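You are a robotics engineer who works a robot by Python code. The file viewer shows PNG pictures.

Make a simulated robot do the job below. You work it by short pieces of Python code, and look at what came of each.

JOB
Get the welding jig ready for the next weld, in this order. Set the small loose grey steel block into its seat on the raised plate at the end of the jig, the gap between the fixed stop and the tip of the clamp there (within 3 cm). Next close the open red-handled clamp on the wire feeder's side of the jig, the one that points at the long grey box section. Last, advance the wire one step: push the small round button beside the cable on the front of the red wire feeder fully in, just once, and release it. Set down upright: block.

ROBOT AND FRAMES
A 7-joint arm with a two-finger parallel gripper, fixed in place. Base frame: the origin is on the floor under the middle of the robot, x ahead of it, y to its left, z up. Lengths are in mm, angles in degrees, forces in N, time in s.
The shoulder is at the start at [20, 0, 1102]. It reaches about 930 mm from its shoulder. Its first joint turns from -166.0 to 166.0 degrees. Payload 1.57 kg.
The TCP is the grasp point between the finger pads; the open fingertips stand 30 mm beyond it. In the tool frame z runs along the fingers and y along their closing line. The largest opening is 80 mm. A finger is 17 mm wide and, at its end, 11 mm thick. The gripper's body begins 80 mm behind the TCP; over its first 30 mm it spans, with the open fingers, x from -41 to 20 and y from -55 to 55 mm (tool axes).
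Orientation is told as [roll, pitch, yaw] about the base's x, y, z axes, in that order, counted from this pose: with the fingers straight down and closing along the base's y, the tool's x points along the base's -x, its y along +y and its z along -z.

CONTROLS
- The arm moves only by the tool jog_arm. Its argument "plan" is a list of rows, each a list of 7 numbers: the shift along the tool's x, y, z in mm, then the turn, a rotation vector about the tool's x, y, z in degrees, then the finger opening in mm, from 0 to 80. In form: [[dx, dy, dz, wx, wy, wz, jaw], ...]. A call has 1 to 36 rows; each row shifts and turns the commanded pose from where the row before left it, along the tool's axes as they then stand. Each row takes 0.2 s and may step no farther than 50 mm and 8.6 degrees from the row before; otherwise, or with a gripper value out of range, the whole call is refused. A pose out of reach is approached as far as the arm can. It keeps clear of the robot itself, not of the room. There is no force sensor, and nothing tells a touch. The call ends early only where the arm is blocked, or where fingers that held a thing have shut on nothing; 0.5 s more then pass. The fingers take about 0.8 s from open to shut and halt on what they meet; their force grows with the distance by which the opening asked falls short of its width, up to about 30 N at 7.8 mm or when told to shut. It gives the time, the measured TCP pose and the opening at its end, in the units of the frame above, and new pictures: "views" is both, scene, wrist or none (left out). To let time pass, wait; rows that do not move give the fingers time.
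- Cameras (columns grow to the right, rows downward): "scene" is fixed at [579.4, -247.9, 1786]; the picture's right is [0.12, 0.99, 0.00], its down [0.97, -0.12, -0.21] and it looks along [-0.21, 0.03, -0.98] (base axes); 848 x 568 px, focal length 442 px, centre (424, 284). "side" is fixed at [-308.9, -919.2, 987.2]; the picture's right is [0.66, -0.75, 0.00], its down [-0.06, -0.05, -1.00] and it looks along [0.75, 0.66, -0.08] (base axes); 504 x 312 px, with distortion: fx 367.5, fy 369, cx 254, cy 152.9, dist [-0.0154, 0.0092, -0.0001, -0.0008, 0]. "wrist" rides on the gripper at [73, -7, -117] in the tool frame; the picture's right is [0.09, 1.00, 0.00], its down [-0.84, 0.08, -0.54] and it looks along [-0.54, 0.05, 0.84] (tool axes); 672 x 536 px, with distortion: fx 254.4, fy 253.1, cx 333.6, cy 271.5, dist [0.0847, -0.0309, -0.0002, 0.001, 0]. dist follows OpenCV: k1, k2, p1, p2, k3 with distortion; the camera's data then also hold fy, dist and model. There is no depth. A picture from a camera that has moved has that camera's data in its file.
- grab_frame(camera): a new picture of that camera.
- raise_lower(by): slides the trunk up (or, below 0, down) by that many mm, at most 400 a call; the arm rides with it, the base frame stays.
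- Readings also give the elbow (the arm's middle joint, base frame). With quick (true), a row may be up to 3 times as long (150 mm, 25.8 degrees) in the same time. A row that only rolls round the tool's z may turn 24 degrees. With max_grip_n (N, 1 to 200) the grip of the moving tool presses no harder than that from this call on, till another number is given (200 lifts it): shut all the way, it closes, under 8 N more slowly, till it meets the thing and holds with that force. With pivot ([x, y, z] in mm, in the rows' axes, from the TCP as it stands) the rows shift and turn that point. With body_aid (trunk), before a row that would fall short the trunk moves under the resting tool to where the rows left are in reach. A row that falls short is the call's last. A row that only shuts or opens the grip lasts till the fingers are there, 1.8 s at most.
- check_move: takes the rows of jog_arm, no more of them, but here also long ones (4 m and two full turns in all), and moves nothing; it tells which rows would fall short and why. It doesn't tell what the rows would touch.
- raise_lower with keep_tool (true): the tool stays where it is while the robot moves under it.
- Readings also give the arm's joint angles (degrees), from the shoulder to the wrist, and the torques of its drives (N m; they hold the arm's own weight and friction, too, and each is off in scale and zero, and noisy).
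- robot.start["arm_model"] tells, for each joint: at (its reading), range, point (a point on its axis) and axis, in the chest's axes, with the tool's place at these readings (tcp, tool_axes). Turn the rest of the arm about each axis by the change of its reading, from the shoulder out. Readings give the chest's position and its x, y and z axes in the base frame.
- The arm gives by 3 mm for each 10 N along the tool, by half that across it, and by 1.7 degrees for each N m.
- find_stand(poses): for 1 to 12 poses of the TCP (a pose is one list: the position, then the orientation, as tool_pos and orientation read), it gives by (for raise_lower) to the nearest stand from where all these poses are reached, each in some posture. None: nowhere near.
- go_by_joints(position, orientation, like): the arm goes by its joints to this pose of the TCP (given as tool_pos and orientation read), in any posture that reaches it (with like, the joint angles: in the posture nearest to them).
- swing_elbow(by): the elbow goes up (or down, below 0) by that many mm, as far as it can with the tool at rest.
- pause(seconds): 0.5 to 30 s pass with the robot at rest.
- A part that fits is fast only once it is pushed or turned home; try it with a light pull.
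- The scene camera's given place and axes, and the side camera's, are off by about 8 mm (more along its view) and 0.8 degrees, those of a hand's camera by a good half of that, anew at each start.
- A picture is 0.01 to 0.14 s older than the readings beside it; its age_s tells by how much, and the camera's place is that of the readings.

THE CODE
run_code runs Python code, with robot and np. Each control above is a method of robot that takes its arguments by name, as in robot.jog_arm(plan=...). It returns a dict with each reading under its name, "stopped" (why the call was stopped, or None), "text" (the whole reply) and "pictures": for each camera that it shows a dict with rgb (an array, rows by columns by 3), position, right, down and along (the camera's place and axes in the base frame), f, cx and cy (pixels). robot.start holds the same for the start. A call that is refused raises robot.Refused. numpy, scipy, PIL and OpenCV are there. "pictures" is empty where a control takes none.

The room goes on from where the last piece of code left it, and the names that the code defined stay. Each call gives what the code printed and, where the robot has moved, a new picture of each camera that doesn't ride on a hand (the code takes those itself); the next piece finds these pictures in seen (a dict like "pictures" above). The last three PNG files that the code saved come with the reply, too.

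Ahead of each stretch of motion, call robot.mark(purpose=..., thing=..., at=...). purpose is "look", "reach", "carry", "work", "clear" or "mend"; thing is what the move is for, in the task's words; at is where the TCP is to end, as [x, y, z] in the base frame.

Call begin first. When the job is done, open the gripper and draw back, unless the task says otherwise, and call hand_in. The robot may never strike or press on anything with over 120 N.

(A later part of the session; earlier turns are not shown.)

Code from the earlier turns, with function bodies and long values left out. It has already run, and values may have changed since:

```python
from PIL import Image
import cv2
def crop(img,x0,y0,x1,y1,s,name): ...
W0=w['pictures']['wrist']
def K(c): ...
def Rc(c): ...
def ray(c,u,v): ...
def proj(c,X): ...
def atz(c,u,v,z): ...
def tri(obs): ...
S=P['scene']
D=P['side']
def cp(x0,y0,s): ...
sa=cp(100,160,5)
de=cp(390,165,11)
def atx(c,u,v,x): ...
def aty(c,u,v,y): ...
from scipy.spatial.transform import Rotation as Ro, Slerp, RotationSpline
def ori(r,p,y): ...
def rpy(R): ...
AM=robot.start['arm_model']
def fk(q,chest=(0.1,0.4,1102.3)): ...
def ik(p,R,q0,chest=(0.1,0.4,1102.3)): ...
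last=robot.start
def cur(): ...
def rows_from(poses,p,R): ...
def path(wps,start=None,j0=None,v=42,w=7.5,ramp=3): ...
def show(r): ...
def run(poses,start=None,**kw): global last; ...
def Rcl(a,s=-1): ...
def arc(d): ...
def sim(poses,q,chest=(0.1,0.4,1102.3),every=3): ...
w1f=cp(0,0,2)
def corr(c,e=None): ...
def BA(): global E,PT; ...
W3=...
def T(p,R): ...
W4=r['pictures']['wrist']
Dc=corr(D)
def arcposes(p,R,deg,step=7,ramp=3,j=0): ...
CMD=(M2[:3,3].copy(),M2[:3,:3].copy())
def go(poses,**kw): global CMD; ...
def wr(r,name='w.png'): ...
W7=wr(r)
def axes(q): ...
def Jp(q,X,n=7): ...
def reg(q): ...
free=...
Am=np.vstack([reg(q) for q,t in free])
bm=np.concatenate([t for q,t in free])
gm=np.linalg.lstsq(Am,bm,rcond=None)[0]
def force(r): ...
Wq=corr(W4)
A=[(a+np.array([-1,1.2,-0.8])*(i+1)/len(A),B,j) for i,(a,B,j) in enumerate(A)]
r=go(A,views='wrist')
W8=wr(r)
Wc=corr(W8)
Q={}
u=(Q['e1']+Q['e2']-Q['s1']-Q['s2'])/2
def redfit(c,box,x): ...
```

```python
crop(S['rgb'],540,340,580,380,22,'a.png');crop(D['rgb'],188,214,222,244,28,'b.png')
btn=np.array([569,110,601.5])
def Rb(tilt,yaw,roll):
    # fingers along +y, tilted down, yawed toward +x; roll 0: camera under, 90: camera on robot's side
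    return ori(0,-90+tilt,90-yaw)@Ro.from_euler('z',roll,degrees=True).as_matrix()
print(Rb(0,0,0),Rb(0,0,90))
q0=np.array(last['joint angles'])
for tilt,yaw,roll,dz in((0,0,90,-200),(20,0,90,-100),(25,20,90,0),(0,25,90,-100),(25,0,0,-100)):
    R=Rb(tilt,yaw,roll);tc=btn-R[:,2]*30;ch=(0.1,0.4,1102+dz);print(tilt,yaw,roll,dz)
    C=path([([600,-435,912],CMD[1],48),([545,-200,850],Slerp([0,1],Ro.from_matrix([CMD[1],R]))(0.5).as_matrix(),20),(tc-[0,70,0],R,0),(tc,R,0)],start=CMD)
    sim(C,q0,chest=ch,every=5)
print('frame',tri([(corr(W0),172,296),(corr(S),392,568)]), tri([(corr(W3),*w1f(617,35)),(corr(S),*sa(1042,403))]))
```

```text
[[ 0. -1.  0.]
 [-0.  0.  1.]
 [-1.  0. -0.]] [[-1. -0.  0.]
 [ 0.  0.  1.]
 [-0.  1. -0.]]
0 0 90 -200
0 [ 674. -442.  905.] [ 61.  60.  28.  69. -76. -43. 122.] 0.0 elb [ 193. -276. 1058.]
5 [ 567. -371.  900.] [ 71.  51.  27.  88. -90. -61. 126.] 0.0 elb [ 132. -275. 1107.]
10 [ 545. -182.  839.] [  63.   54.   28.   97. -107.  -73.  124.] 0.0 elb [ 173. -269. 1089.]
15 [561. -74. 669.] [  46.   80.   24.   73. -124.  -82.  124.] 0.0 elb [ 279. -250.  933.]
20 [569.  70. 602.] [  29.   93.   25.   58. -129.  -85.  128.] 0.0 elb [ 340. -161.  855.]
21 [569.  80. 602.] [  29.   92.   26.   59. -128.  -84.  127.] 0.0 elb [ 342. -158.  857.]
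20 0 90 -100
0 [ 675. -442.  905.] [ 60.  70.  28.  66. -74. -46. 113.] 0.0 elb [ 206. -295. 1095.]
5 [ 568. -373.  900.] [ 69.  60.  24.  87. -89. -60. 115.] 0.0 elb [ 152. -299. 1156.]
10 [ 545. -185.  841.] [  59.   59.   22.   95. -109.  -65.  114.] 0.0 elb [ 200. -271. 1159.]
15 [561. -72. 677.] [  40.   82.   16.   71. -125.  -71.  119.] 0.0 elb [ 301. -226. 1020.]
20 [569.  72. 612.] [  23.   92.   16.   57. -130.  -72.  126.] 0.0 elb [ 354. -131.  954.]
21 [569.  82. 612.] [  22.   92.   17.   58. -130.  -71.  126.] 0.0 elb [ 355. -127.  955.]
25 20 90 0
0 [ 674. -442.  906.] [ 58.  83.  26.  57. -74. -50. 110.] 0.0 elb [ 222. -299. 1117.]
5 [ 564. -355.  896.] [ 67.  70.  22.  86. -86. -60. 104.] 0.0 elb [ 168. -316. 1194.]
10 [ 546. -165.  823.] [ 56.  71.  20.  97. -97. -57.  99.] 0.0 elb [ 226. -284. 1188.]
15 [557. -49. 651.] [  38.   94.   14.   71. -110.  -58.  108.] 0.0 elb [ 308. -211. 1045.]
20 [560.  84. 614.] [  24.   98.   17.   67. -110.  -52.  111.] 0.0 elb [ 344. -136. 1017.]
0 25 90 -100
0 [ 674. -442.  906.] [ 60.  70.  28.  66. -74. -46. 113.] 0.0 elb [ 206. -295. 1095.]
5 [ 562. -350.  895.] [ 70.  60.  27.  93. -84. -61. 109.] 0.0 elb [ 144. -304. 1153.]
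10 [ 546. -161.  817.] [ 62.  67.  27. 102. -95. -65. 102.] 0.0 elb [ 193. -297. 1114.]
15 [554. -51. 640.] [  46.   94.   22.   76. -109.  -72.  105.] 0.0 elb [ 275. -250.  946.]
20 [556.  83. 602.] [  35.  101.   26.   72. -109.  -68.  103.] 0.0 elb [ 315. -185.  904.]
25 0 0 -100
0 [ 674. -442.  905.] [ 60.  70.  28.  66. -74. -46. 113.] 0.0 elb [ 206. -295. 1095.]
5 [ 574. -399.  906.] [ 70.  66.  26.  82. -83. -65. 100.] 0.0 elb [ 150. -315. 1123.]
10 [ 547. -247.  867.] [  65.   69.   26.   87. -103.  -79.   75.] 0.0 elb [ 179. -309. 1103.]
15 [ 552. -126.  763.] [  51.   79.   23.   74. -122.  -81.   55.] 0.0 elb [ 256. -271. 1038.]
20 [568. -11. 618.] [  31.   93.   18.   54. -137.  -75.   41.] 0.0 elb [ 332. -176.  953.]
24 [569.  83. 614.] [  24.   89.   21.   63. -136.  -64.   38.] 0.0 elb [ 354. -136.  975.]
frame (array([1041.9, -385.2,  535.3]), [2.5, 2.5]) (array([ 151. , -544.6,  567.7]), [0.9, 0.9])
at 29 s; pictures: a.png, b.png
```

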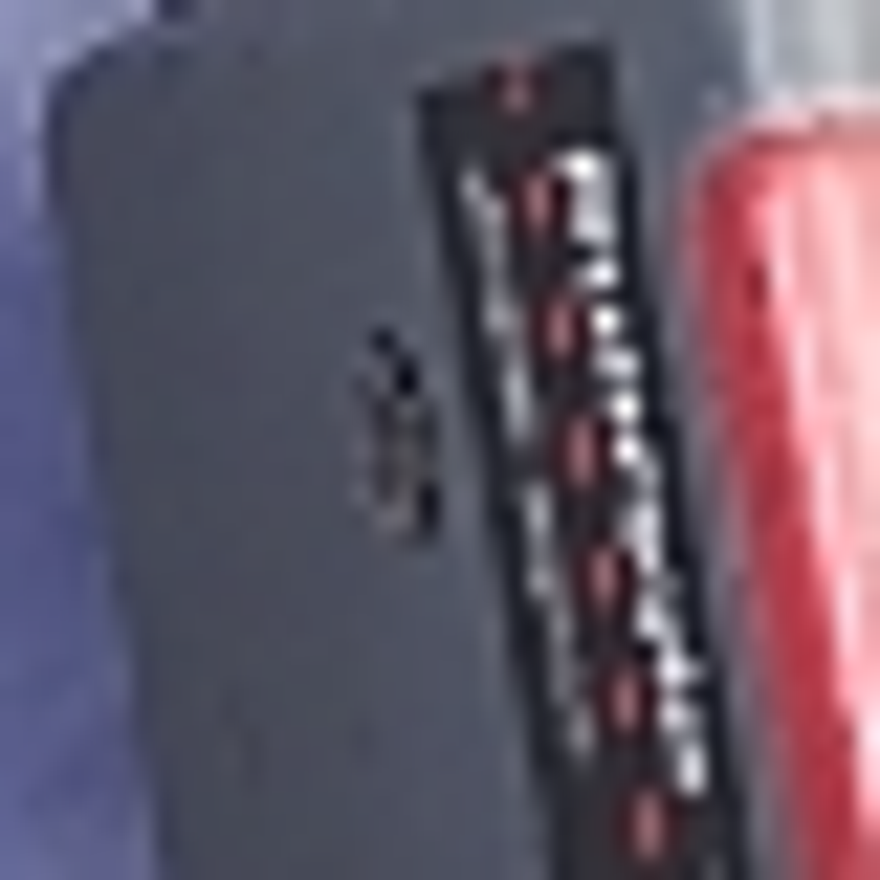

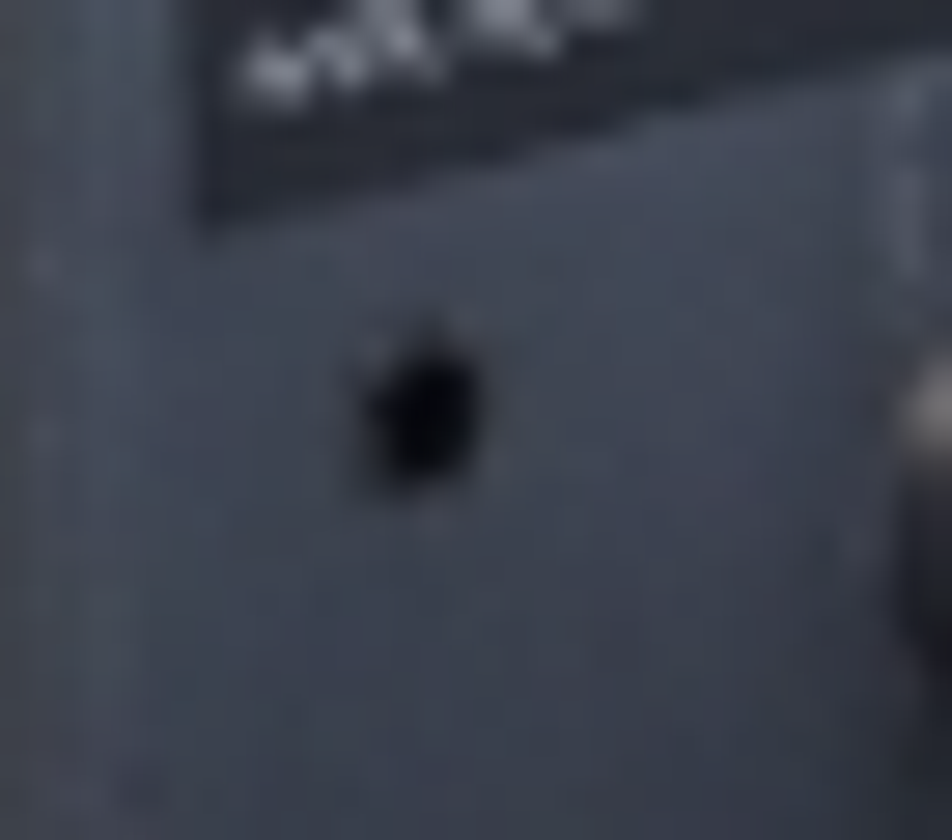

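```python
RB=Rb(0,0,90)
Rr=Rcl(171.5);rel=[(np.array([683,-436,908.]),Rr,36),(np.array([683,-436,908.]),Rr,48)]
C=path([([612,-432,910],Rr,48),([560,-250,875],Slerp([0,1],Ro.from_matrix([Rr,RB]))(0.42).as_matrix(),25),([569,10,790],RB,0)],start=rel[-1][:2],j0=48)
c=robot.check_move(plan=rows_from(rel+C,*CMD))['text'];print(len(C),c)
for a,B,j in C[:8]:print(a,a+B[:,2]*30,j)
if 'every row' in c:
    robot.mark(purpose='clear',thing='red-handled clamp',at=[683,-436,908])
    r=go(rel)
    robot.mark(purpose='reach',thing='small round button on the wire feeder',at=[569,10,601])
    r=go(C,views='both');W9=wr(r);force(r)
    crop(r['pictures']['scene']['rgb'],270,380,440,480,7,'a.png')
```

```text
17 every row is in reach
[ 672.52 -435.92  908.6 ] [ 702.52 -435.92  908.6 ] 48.0
[ 651.55 -435.34  909.41] [ 681.55 -435.34  909.41] 48.0
[ 620.15 -433.2   909.97] [ 650.15 -433.2   909.97] 48.0
[ 597.99 -421.34  908.55] [ 627.83 -418.19  908.33] 44.33197601724366
[ 583.13 -391.22  903.4 ] [ 612.3  -384.22  902.94] 39.78605339944497
[ 572.04 -351.6   896.1 ] [ 600.12 -341.06  895.46] 35.47207691110289
[ 564.77 -311.03  888.17] [ 591.46 -297.36  887.4 ] 31.486463739151812
[ 560.63 -270.15  879.6 ] [ 585.51 -253.4   878.73] 27.327161192533055
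{'stopped': None, 'time_s': 29.9, 'tool_pos': [682.9, -436.5, 907.1], 'orientation': [89.9, -8.4, -89.9], 'finger_gap': 48.3, 'joint angles': [57.2, 82.8, 26.3, 56.5, -74.0, -48.9, 108.4], 'joint torques': [0.66, -22.0, 3.55, -5.42, 0.49, -0.93, -0.17], 'elbow': [228.1, -295.7, 1117.9], 'chest position': [0.8, 1.3, 1100.9]}
cmd [ 683. -436.  908.] [ 90.   -8.5 -90. ]
{'stopped': None, 'time_s': 33.7, 'tool_pos': [569.5, 12.4, 789.8], 'orientation': [89.9, 0.1, 0.1], 'finger_gap': 0.0, 'joint angles': [29.4, 95.4, 18.4, 48.8, -125.5, -94.7, 129.2], 'joint torques': [0.44, -19.83, 2.11, -4.36, 0.59, -0.74, -0.11], 'elbow': [336.0, -166.6, 1036.0], 'chest position': [-0.3, -1.2, 1100.2]}
cmd [569.  10. 790.] [90. -0. -0.]
force by hand [-0.39 -0.8  -0.28] res [ 0.    0.11 -0.02 -0.06  0.21 -0.13 -0.11]
at 34 s; pictures: scene, side, w.png, a.png
```

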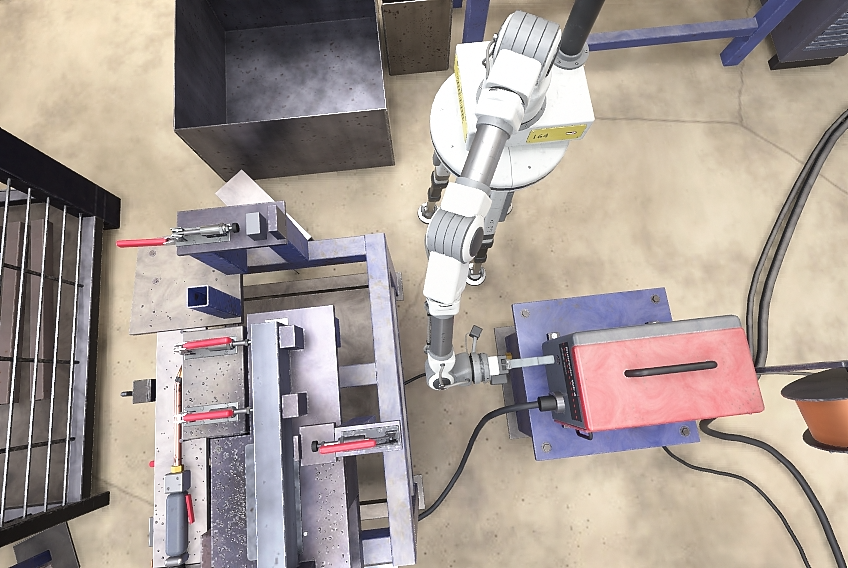

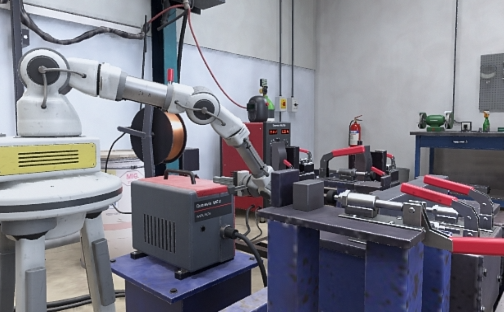

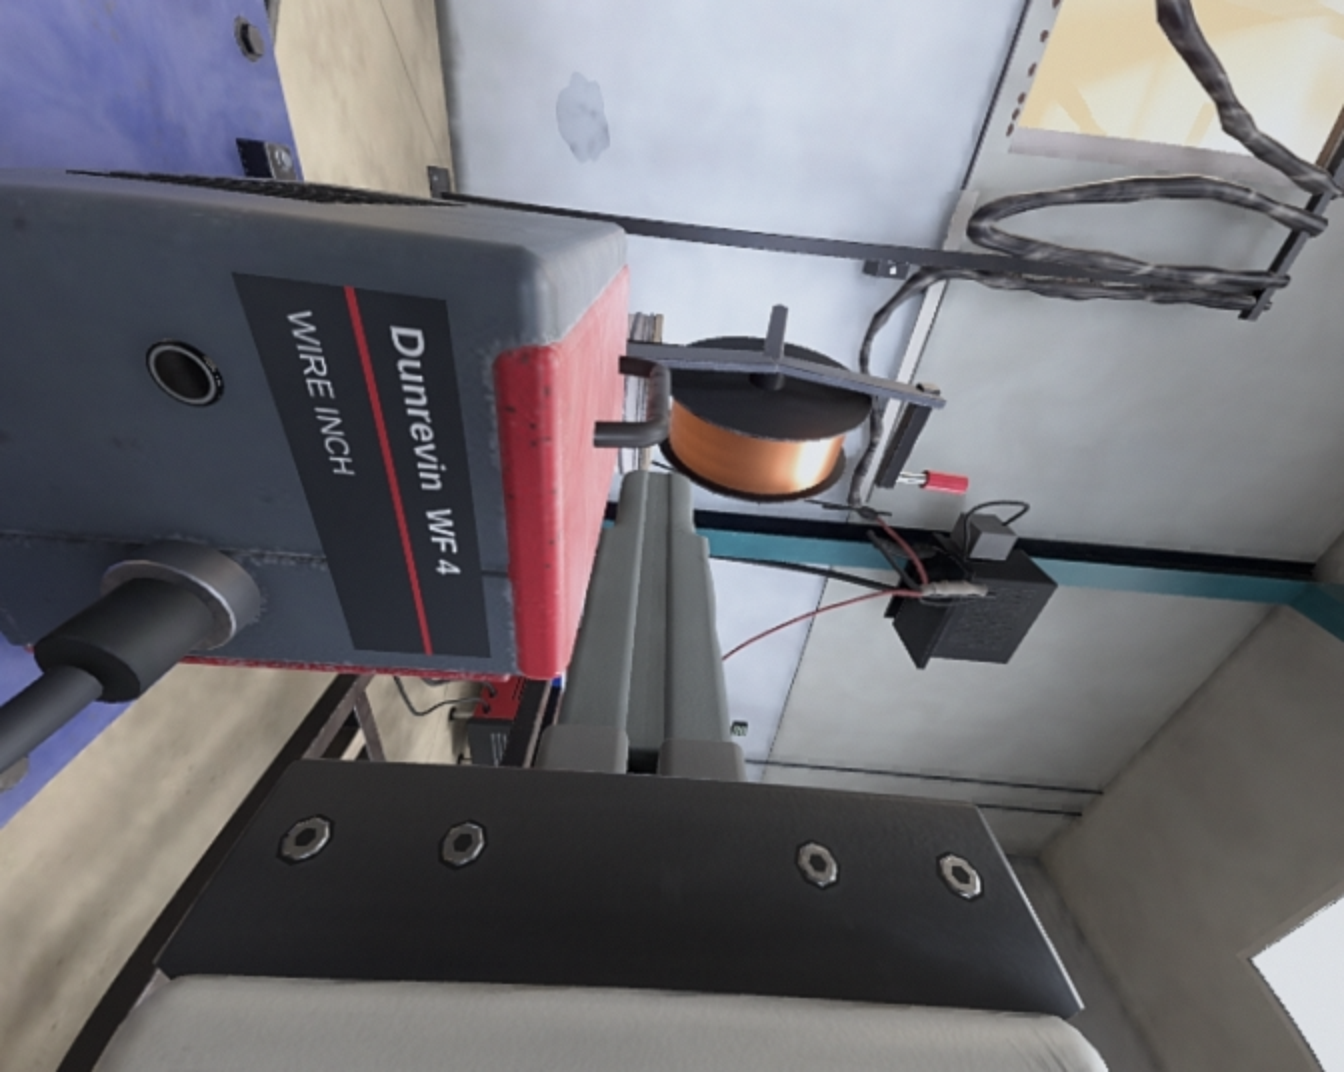

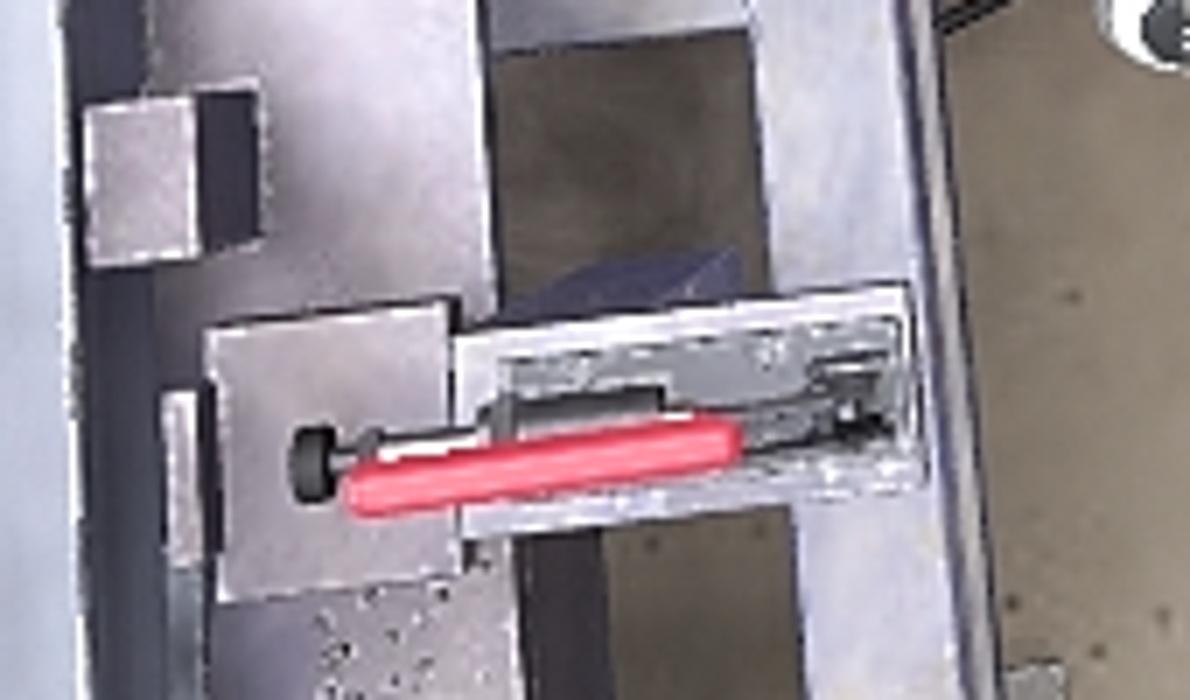

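```python
print(aty(corr(W9),*w1f(183,373),108))
r=robot.raise_lower(by=-188);last=r;show(r);CMD=(CMD[0]+[0,0,-188],CMD[1]);force(r)
W10=wr(robot.grab_frame(camera='wrist'))
crop(W9['rgb'],62,160,122,212,16,'a.png')
crop(W10['rgb'],300,185,365,250,15,'b.png')
```

```text
[570.88 108.   598.95]
{'stopped': None, 'time_s': 36.5, 'tool_pos': [568.5, 11.2, 602.7], 'orientation': [90.0, 0.1, 0.1], 'finger_gap': 0.0, 'joint angles': [30.1, 95.9, 20.2, 48.4, -127.3, -94.1, 129.8], 'joint torques': [0.23, -19.88, 2.3, -3.7, 0.66, -0.75, -0.12], 'elbow': [335.2, -167.3, 847.3], 'chest position': [-1.1, 0.4, 913.8]}
force by hand [-1.3  -0.34  0.26] res [ 0.06 -0.03 -0.08  0.27  0.35  0.08 -0.12]
at 37 s; pictures: scene, side, w.png, a.png, b.png
```

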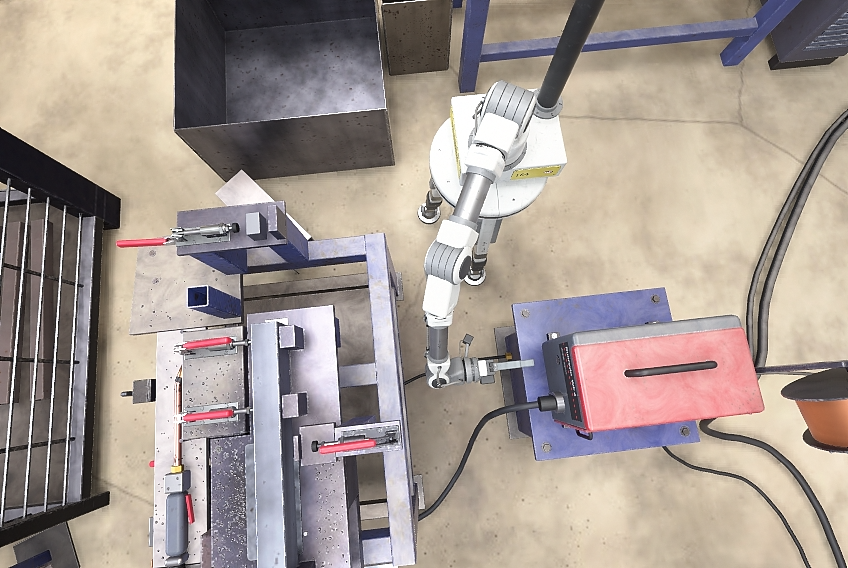

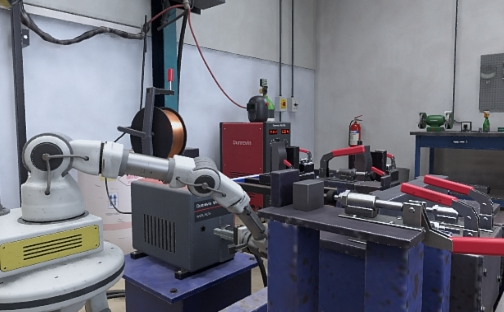

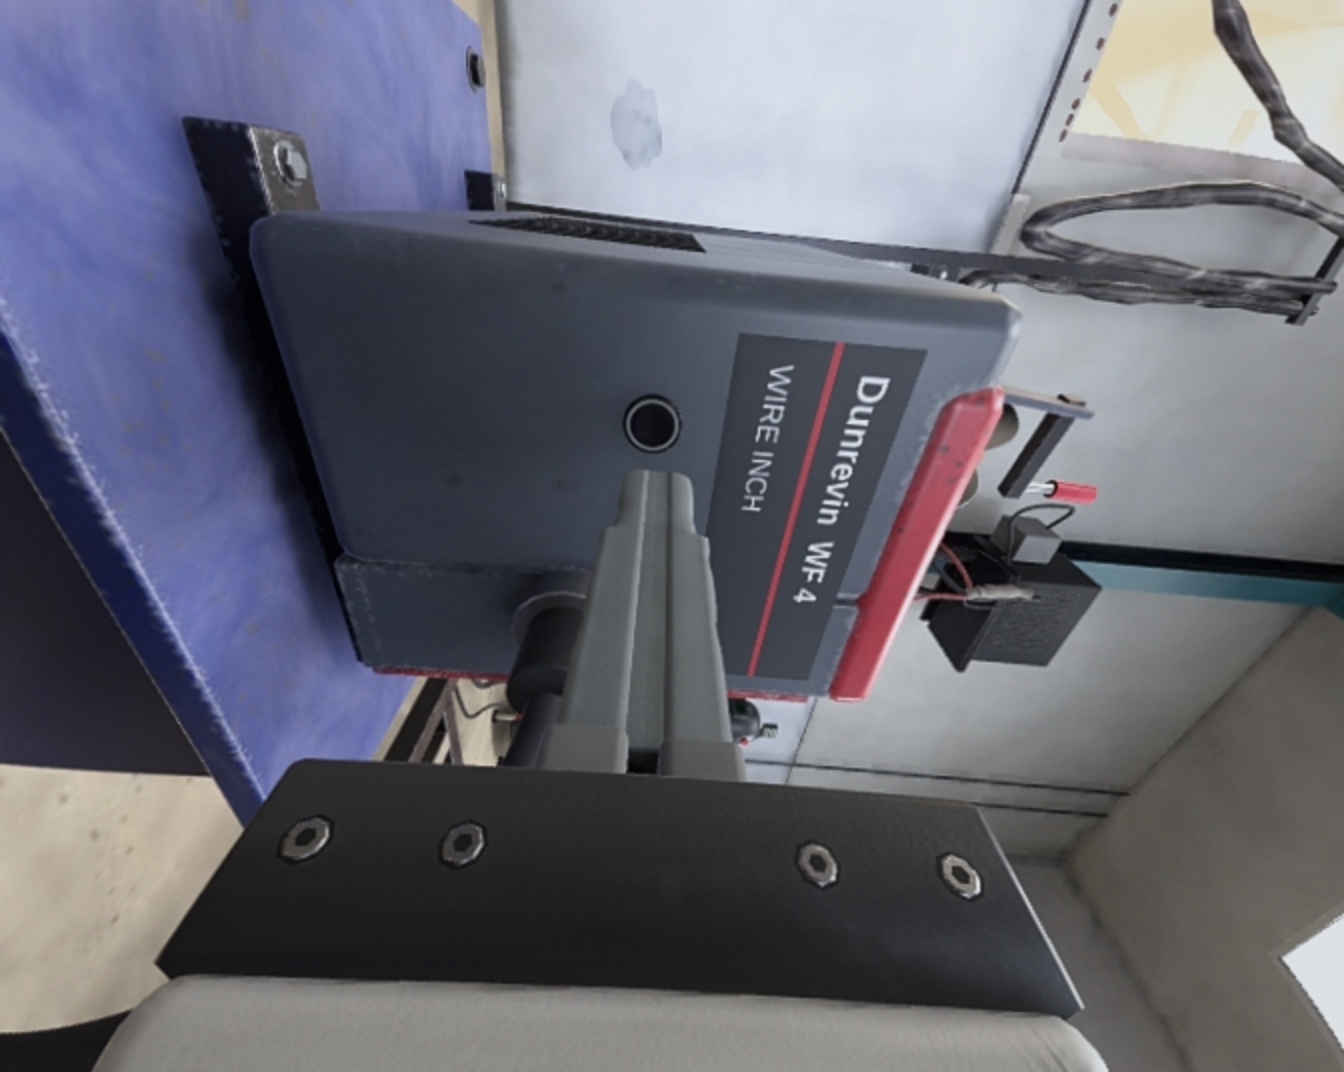

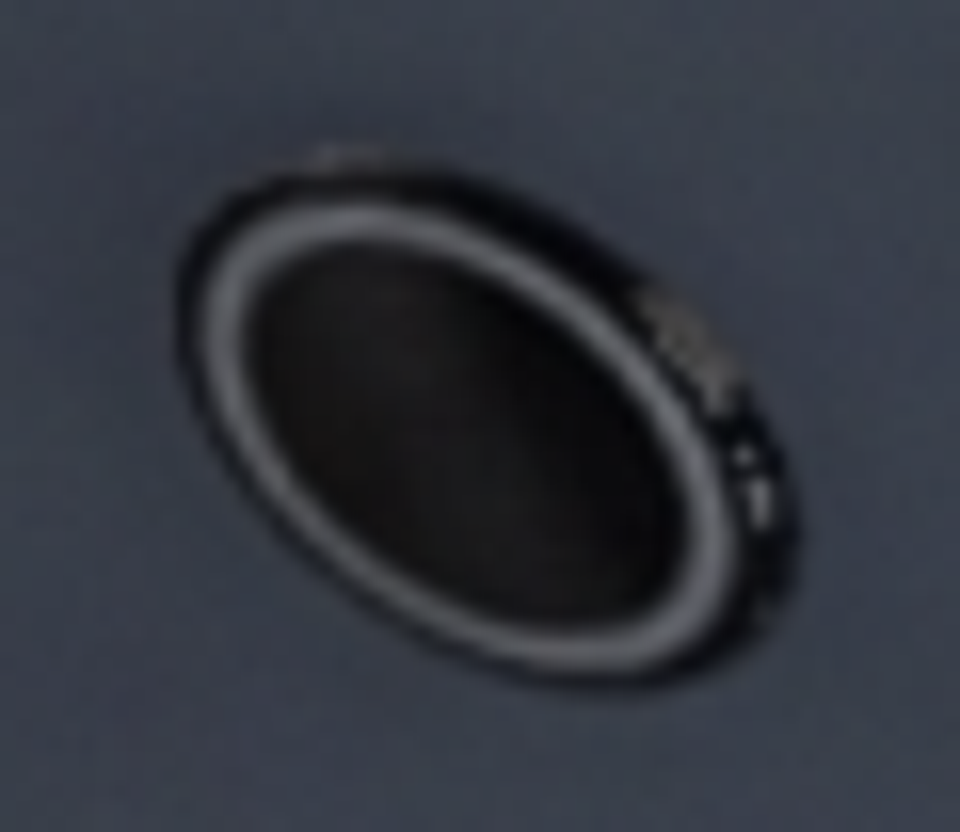

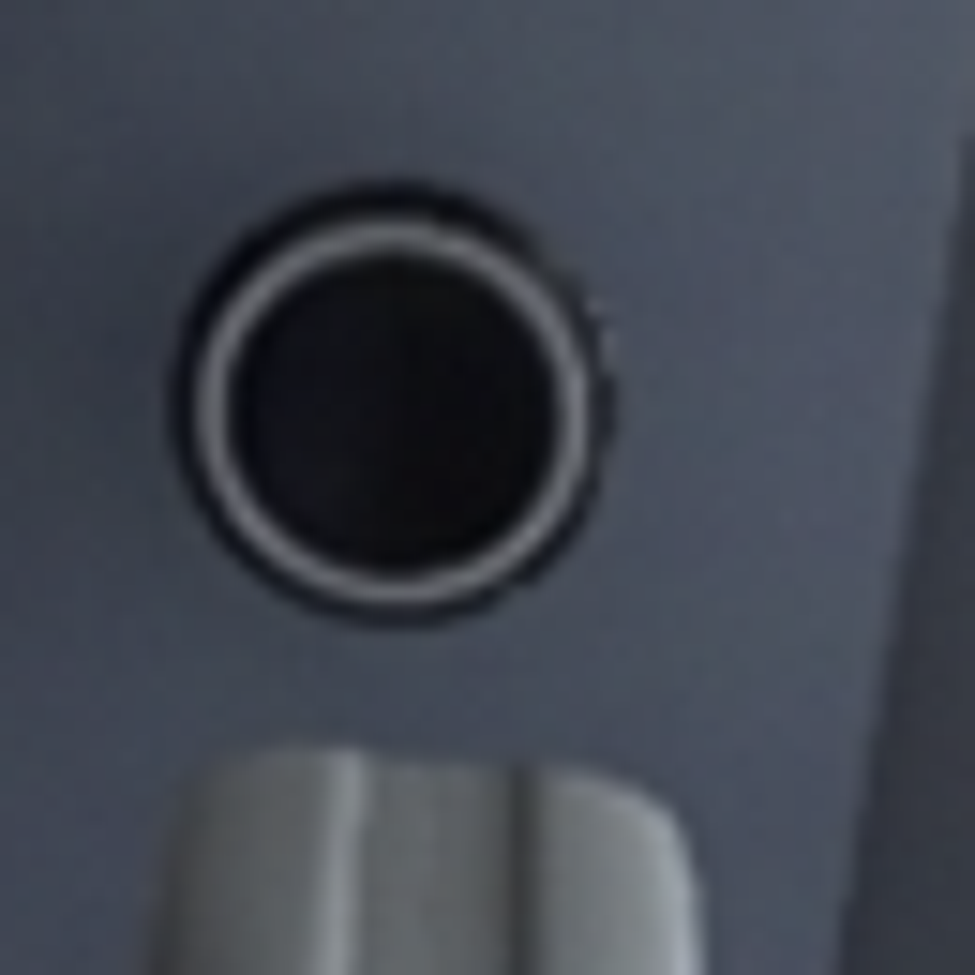

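```python
w9=cp(62,160,16);w10=cp(300,185,15)
A9=corr(W9);A10=corr(W10)
print('ring centre',tri([(A9,*w9(468,437)),(A10,*w10(391,413))]),tri([(W9,*w9(468,437)),(W10,*w10(391,413))]))
for a,b in(((232,272),(739,333)),((446,299),(927,349)),((349,287),(839,342)),((428,654),(751,675))):print('label',tri([(A9,*w1f(*a)),(A10,*w1f(*b))]))
bc=tri([(A9,*w9(468,437)),(A10,*w10(391,413))])[0]
for px in((168,405),(196,410),(228,412),(557,412),(588,412),(615,410),(392,180),(392,220),(392,603),(392,630)):print(px,aty(A10,*w10(*px),bc[1])-bc)
for px in((640,285),(600,325),(585,345),(325,498),(305,520),(292,540)):
    X=aty(A9,*w9(*px),bc[1])-bc;print(px,X,np.linalg.norm(X))
print('view',ray(A9,*w9(468,437))[1])
p,R=W10['tool']
for px in((180,785),(230,755),(345,748),(435,757),(520,762),(600,775),(670,815),(700,900)):
    o,d=ray(A10,*w10(*px));o=R.T@(o-p);d=R.T@d;print(px,o+d*(30-o[2])/d[2],o+d*(8.5-o[0])/d[0])
```

```text
ring centre (array([571.7, 108.1, 598.4]), [0.1, 0.1]) (array([572.8, 109.4, 596.7]), [1.3, 1.3])
label (array([531.8, 109.6, 629.2]), [0.0, 0.0])
label (array([531.1, 109.4, 703.9]), [0.1, 0.1])
label (array([531.6, 109.9, 669.2]), [0.1, 0.1])
label (array([719.4, 107.4, 670.4]), [0.0, 0.0])
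(168, 405) [  1.05  -0.   -12.89]
(196, 410) [  1.17  -0.   -11.27]
(228, 412) [ 1.09 -0.   -9.42]
(557, 412) [-0.92 -0.    9.52]
(588, 412) [-1.11  0.   11.31]
(615, 410) [-1.39 -0.   12.85]
(392, 180) [-13.2   -0.    -1.14]
(392, 220) [-10.98  -0.    -0.94]
(392, 603) [11.77 -0.    1.04]
(392, 630) [13.49 -0.    1.19]
(640, 285) [-8.7   0.   11.02] 14.036478306751132
(600, 325) [-6.5   0.    8.41] 10.625359809117194
(585, 345) [-5.42  0.    7.33] 9.114575912481566
(325, 498) [ 3.86  0.   -8.07] 8.941193849467412
(305, 520) [ 5.12 -0.   -9.49] 10.780696622549199
(292, 540) [  6.24   0.   -10.54] 12.246304163460282
view [ 0.26  0.73 -0.63]
(180, 785) [  3.32 -12.05  30.  ] [  8.5  -11.54  19.08]
(230, 755) [  4.93 -10.04  30.  ] [ 8.5  -9.79 22.3 ]
(345, 748) [ 5.77 -5.25 30.  ] [ 8.5  -5.25 24.04]
(435, 757) [ 5.77 -1.45 30.  ] [ 8.5  -1.6  24.03]
(520, 762) [ 5.92  2.14 30.  ] [ 8.5   1.85 24.36]
(600, 775) [ 5.68  5.56 30.  ] [ 8.5   5.11 23.86]
(670, 815) [ 4.15  8.74 30.  ] [ 8.5   7.86 20.72]
(700, 900) [ 0.29 10.54 30.  ] [ 8.5   8.77 13.41]
at 37 s; pictures: none, as the robot has not moved
```

```python
RB2=Rb(20,22,90);tipc=np.array([6.3,6.0,29.5])
tc=bc-RB2@tipc;print(tc,RB2)
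C=path([(tc-[0,12,0],RB2,0)],v=25,w=7.5,ramp=2)
c=robot.check_move(plan=rows_from(C+[(tc+[0,8,0],RB2,0)],*CMD))['text'];print(len(C),c)
if 'every row' in c:
    robot.mark(purpose='reach',thing='small round button on the wire feeder',at=tc.tolist())
    r=go(C,views='wrist');W11=wr(r);F0=force(r);r11=r
    crop(W11['rgb'],300,190,390,280,11,'b.png')
    p,R=cur();print('corner',p+R@tipc,(proj(corr(W11),[bc,p+R@tipc,p+R@tipc+[0,12,0]])+.5-[300,190])*11)
```

```text
[566.39  78.13 602.85] [[-0.93  0.13  0.35]
 [ 0.37  0.32  0.87]
 [-0.    0.94 -0.34]]
6 every row is in reach
{'stopped': None, 'time_s': 38.2, 'tool_pos': [567.1, 67.7, 603.1], 'orientation': [70.2, 0.0, -22.1], 'finger_gap': 0.0, 'joint angles': [33.3, 75.2, 23.5, 91.5, -108.7, -50.6, 111.4], 'joint torques': [-0.04, -17.4, 3.93, -2.61, 0.22, -0.93, -0.07], 'elbow': [325.7, -181.5, 974.8], 'chest position': [0.0, 0.6, 912.3]}
cmd [566.39  66.13 602.85] [ 70.  -0. -22.]
force by hand [-0.01  0.43 -0.61] res [ 0.19  0.31  0.14 -0.13  0.07 -0.32 -0.07]
corner [572.47  97.67 598.75] [[512.79 415.19]
 [459.26 545.52]
 [526.78 408.63]]
at 38 s; pictures: scene, side, w.png, b.png
```

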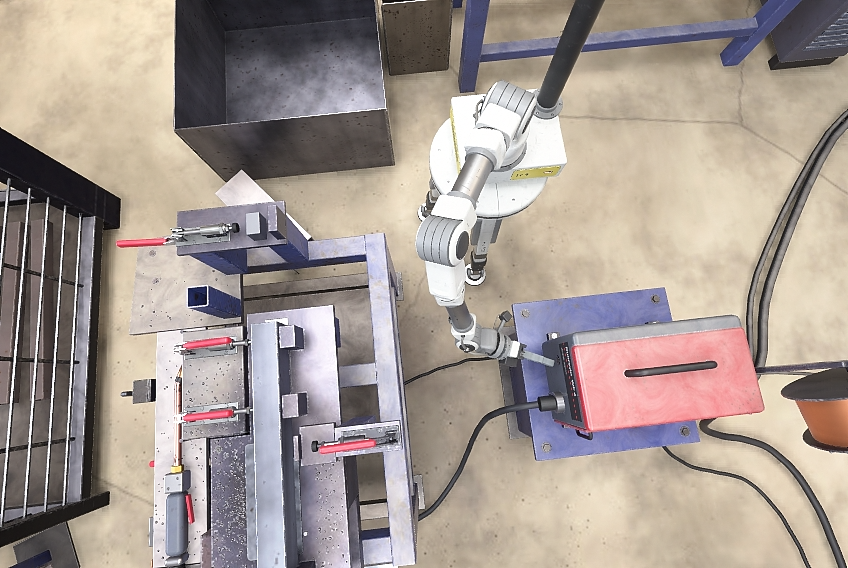

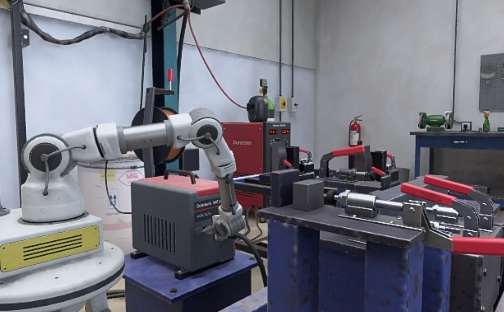

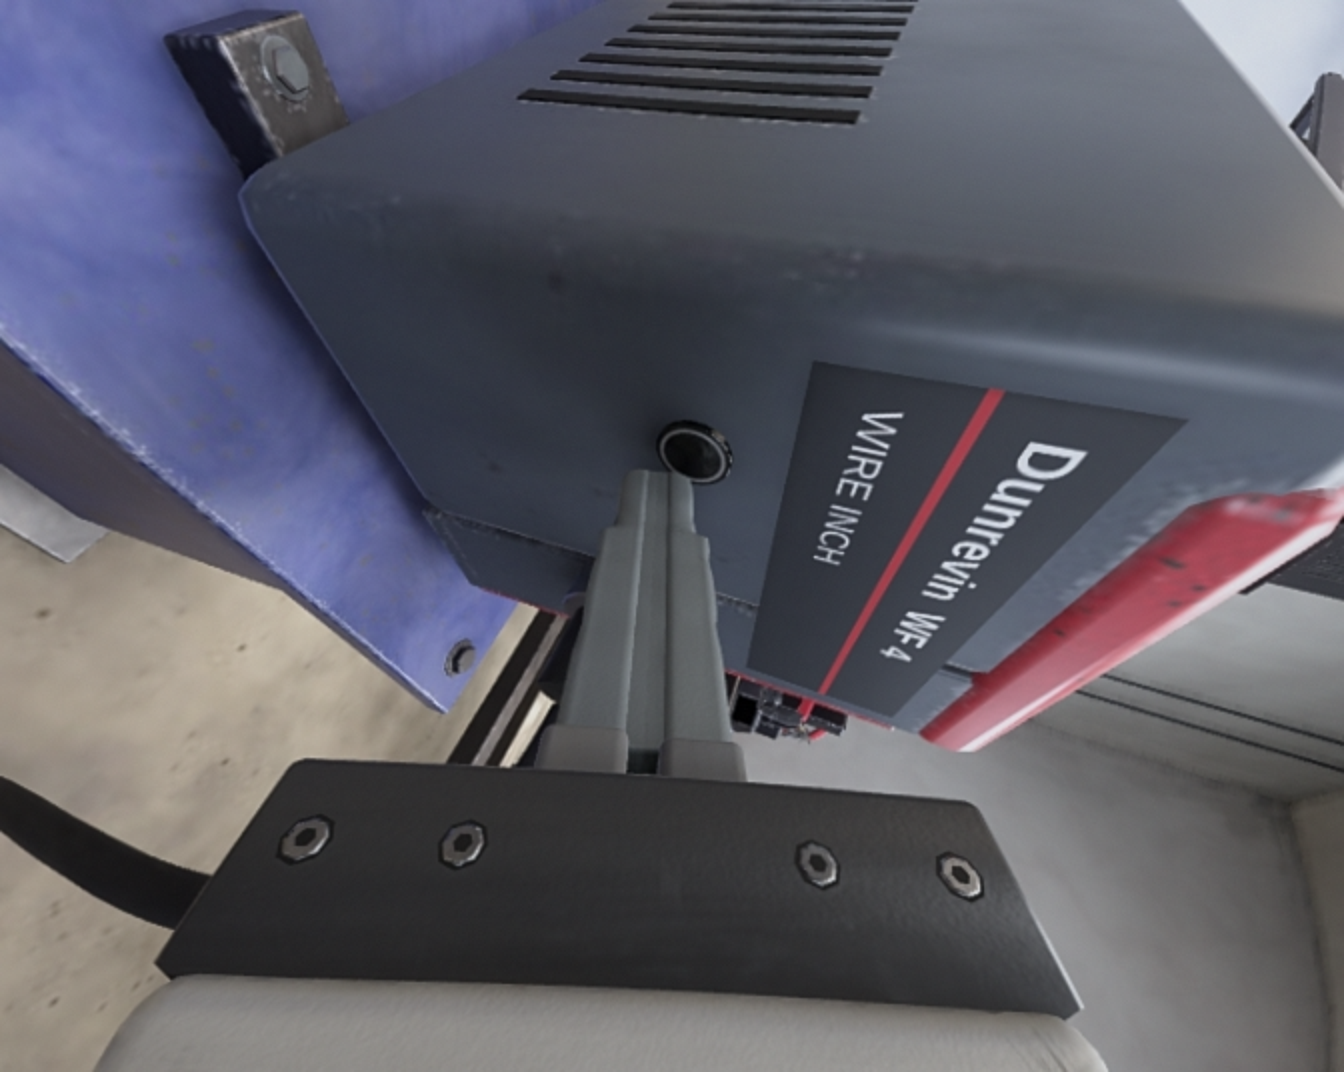

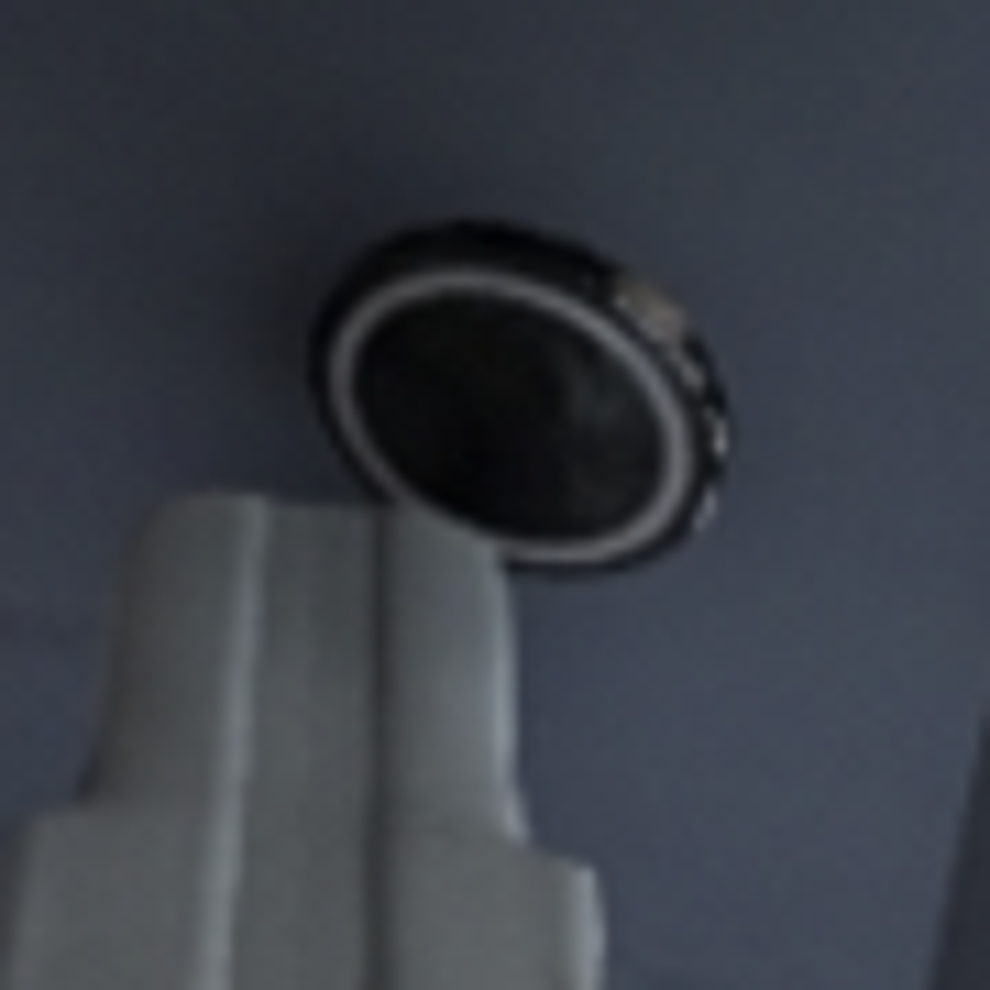

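```python
c0=CMD[0].copy()
Pz=[(c0+d,RB2,0) for d in ([-1.2,4,0.7],[-2.3,8.5,1.3],[-2.3,12.5,1.3],[-2.3,15.5,1.3],[-2.3,18,1.3])]
robot.mark(purpose='work',thing='small round button on the wire feeder',at=Pz[-1][0].tolist())
r=go(Pz,views='wrist');W12=wr(r);force(r)
crop(W12['rgb'],300,190,390,280,11,'b.png')
p,R=cur();print('corner',p+R@tipc,(proj(corr(W12),[bc,p+R@tipc])+.5-[300,190])*11)
```

```text
{'stopped': None, 'time_s': 39.4, 'tool_pos': [563.2, 77.5, 604.7], 'orientation': [69.9, 0.0, -22.3], 'finger_gap': 0.0, 'joint angles': [33.0, 74.7, 24.2, 93.1, -107.2, -49.4, 110.1], 'joint torques': [-7.68, -14.7, 8.4, -1.1, 0.35, -1.3, -0.13], 'elbow': [326.8, -180.8, 981.4], 'chest position': [-0.2, 0.3, 912.4]}
cmd [564.09  84.13 604.15] [ 70.  -0. -22.]
force by hand [ 5.97 14.66 -5.31] res [-0.17  0.07 -0.27 -0.18  0.14 -0.52 -0.13]
corner [568.67 107.43 600.2 ] [[425.83 537.43]
 [450.15 516.09]]
at 39 s; pictures: scene, side, w.png, b.png
```

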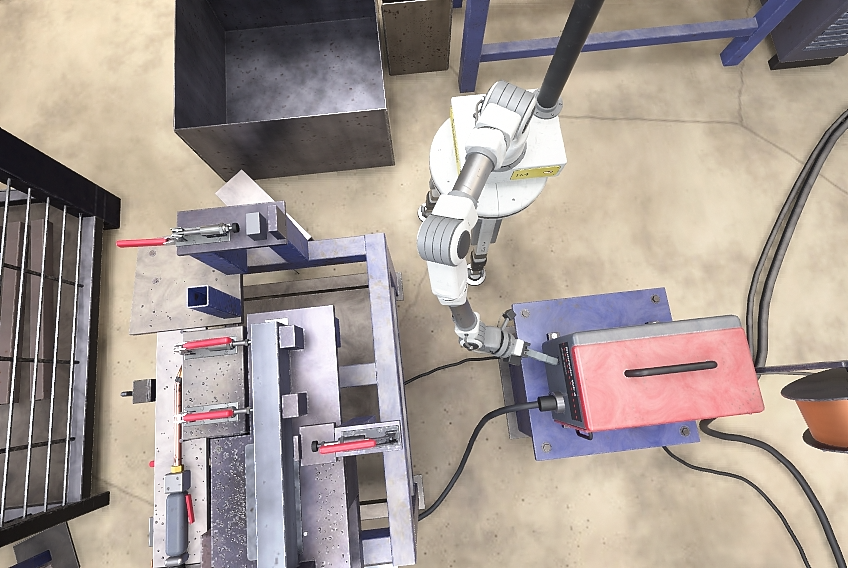

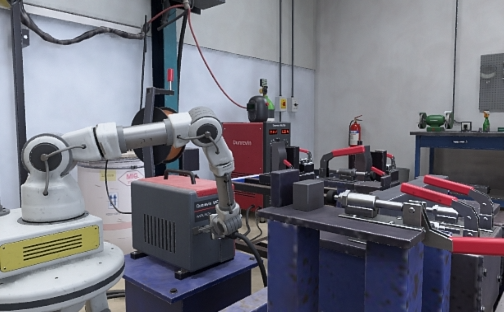

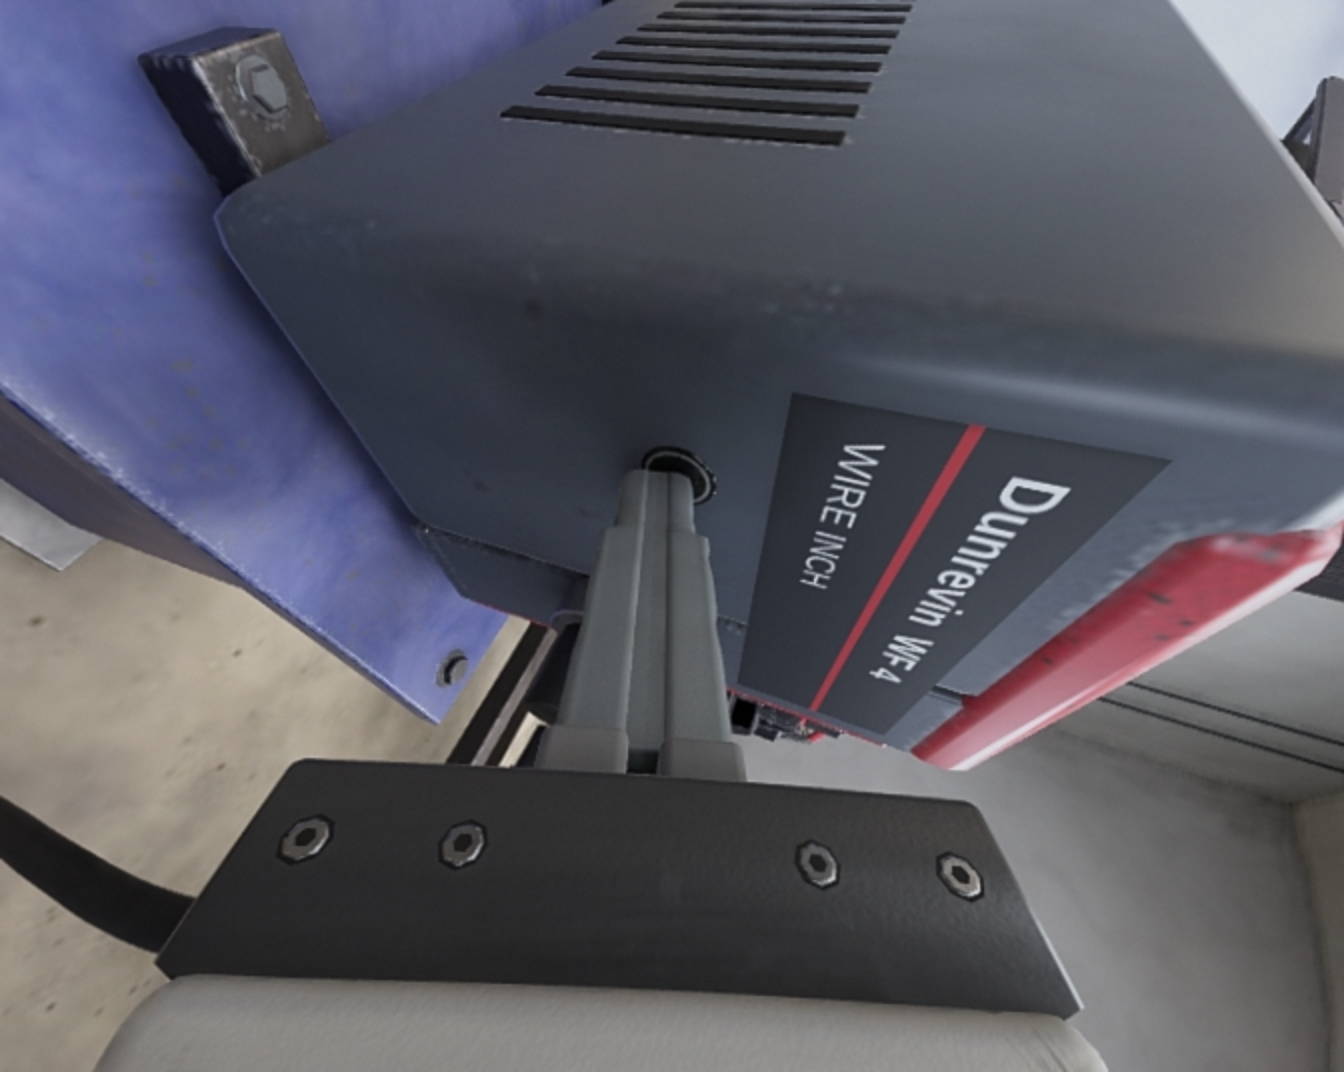

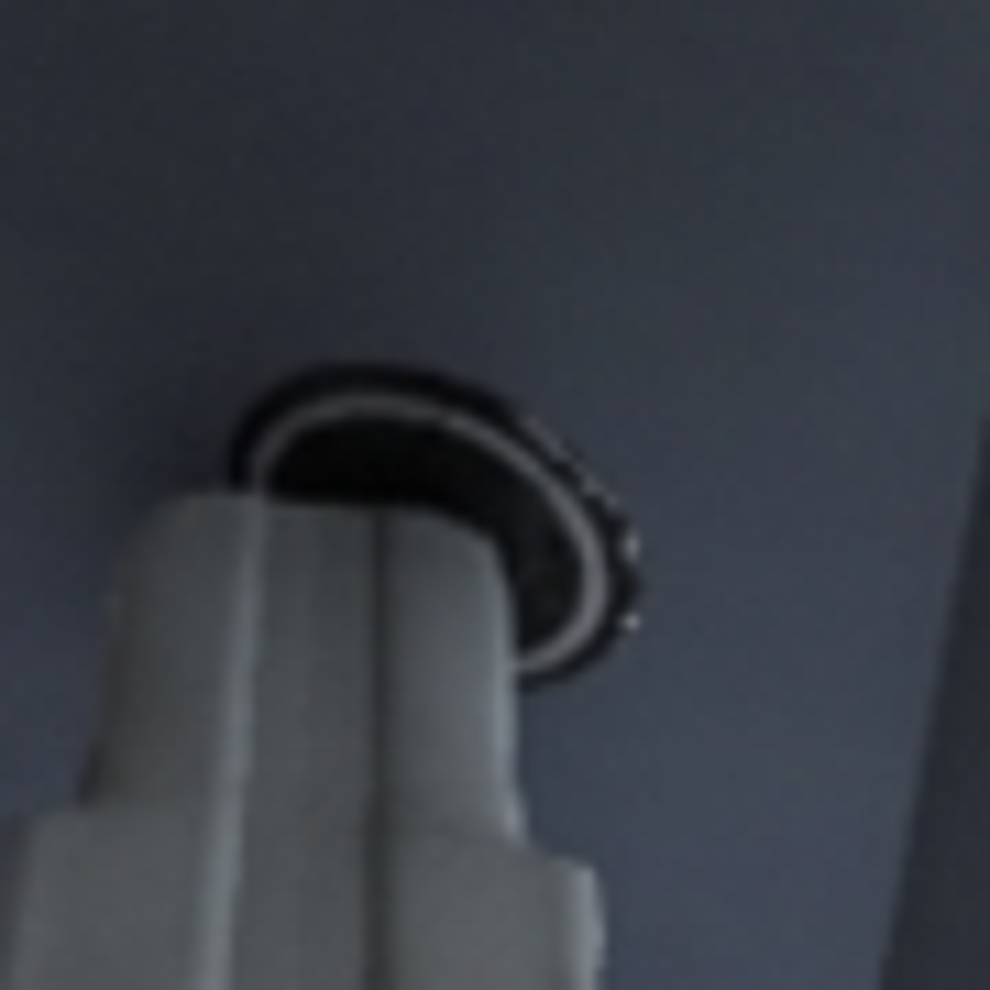

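```python
def rect(W,y=109.7,x0=520,x1=640,z0=570,z1=710,s=8):
    xs=np.arange(x0,x1,1/s);zs=np.arange(z1,z0,-1/s);XX,ZZ=np.meshgrid(xs,zs)
    uv=proj(corr(W),np.stack([XX.ravel(),np.full(XX.size,y),ZZ.ravel()],1)).reshape(*XX.shape,2).astype(np.float32)
    return cv2.remap(W['rgb'],uv[...,0],uv[...,1],cv2.INTER_CUBIC)
def align(a,b):
    g=lambda i:cv2.cvtColor(i,cv2.COLOR_RGB2GRAY).astype(np.float32)
    Mx=np.eye(2,3,dtype=np.float32);_,Mx=cv2.findTransformECC(g(a)[:720],g(b)[:720],Mx,cv2.MOTION_AFFINE,(3,200,1e-6),None,15);print(Mx)
    return cv2.warpAffine(b,Mx,(a.shape[1],a.shape[0]),flags=cv2.INTER_CUBIC|cv2.WARP_INVERSE_MAP)
ra=rect(W11);rb=align(ra,rect(W12));r0=align(ra,rect(W10))
def strip(L,name):
    o=np.hstack([np.clip(i[730:1050,260:580].astype(float)*2.5,0,255).astype(np.uint8) for i in L]);o[::40]=(0,160,0);o[:,::40]=(0,160,0)
    Image.fromarray(o).resize((int(o.shape[1]*1.6),int(o.shape[0]*1.6))).save(name)
strip([r0,ra,rb],'a.png');print(ray(corr(W11),*proj(corr(W11),bc)[0])[1],ray(corr(W12),*proj(corr(W12),bc)[0])[1],ray(corr(W10),*proj(corr(W10),bc)[0])[1])
```

```text
[[ 1.   -0.    9.78]
 [ 0.    1.   -0.93]]
[[ 0.99 -0.    2.28]
 [-0.    0.99  7.94]]
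[ 0.69  0.69 -0.23] [ 0.72  0.65 -0.25] [0.34 0.94 0.  ]
at 39 s; pictures: a.png
```

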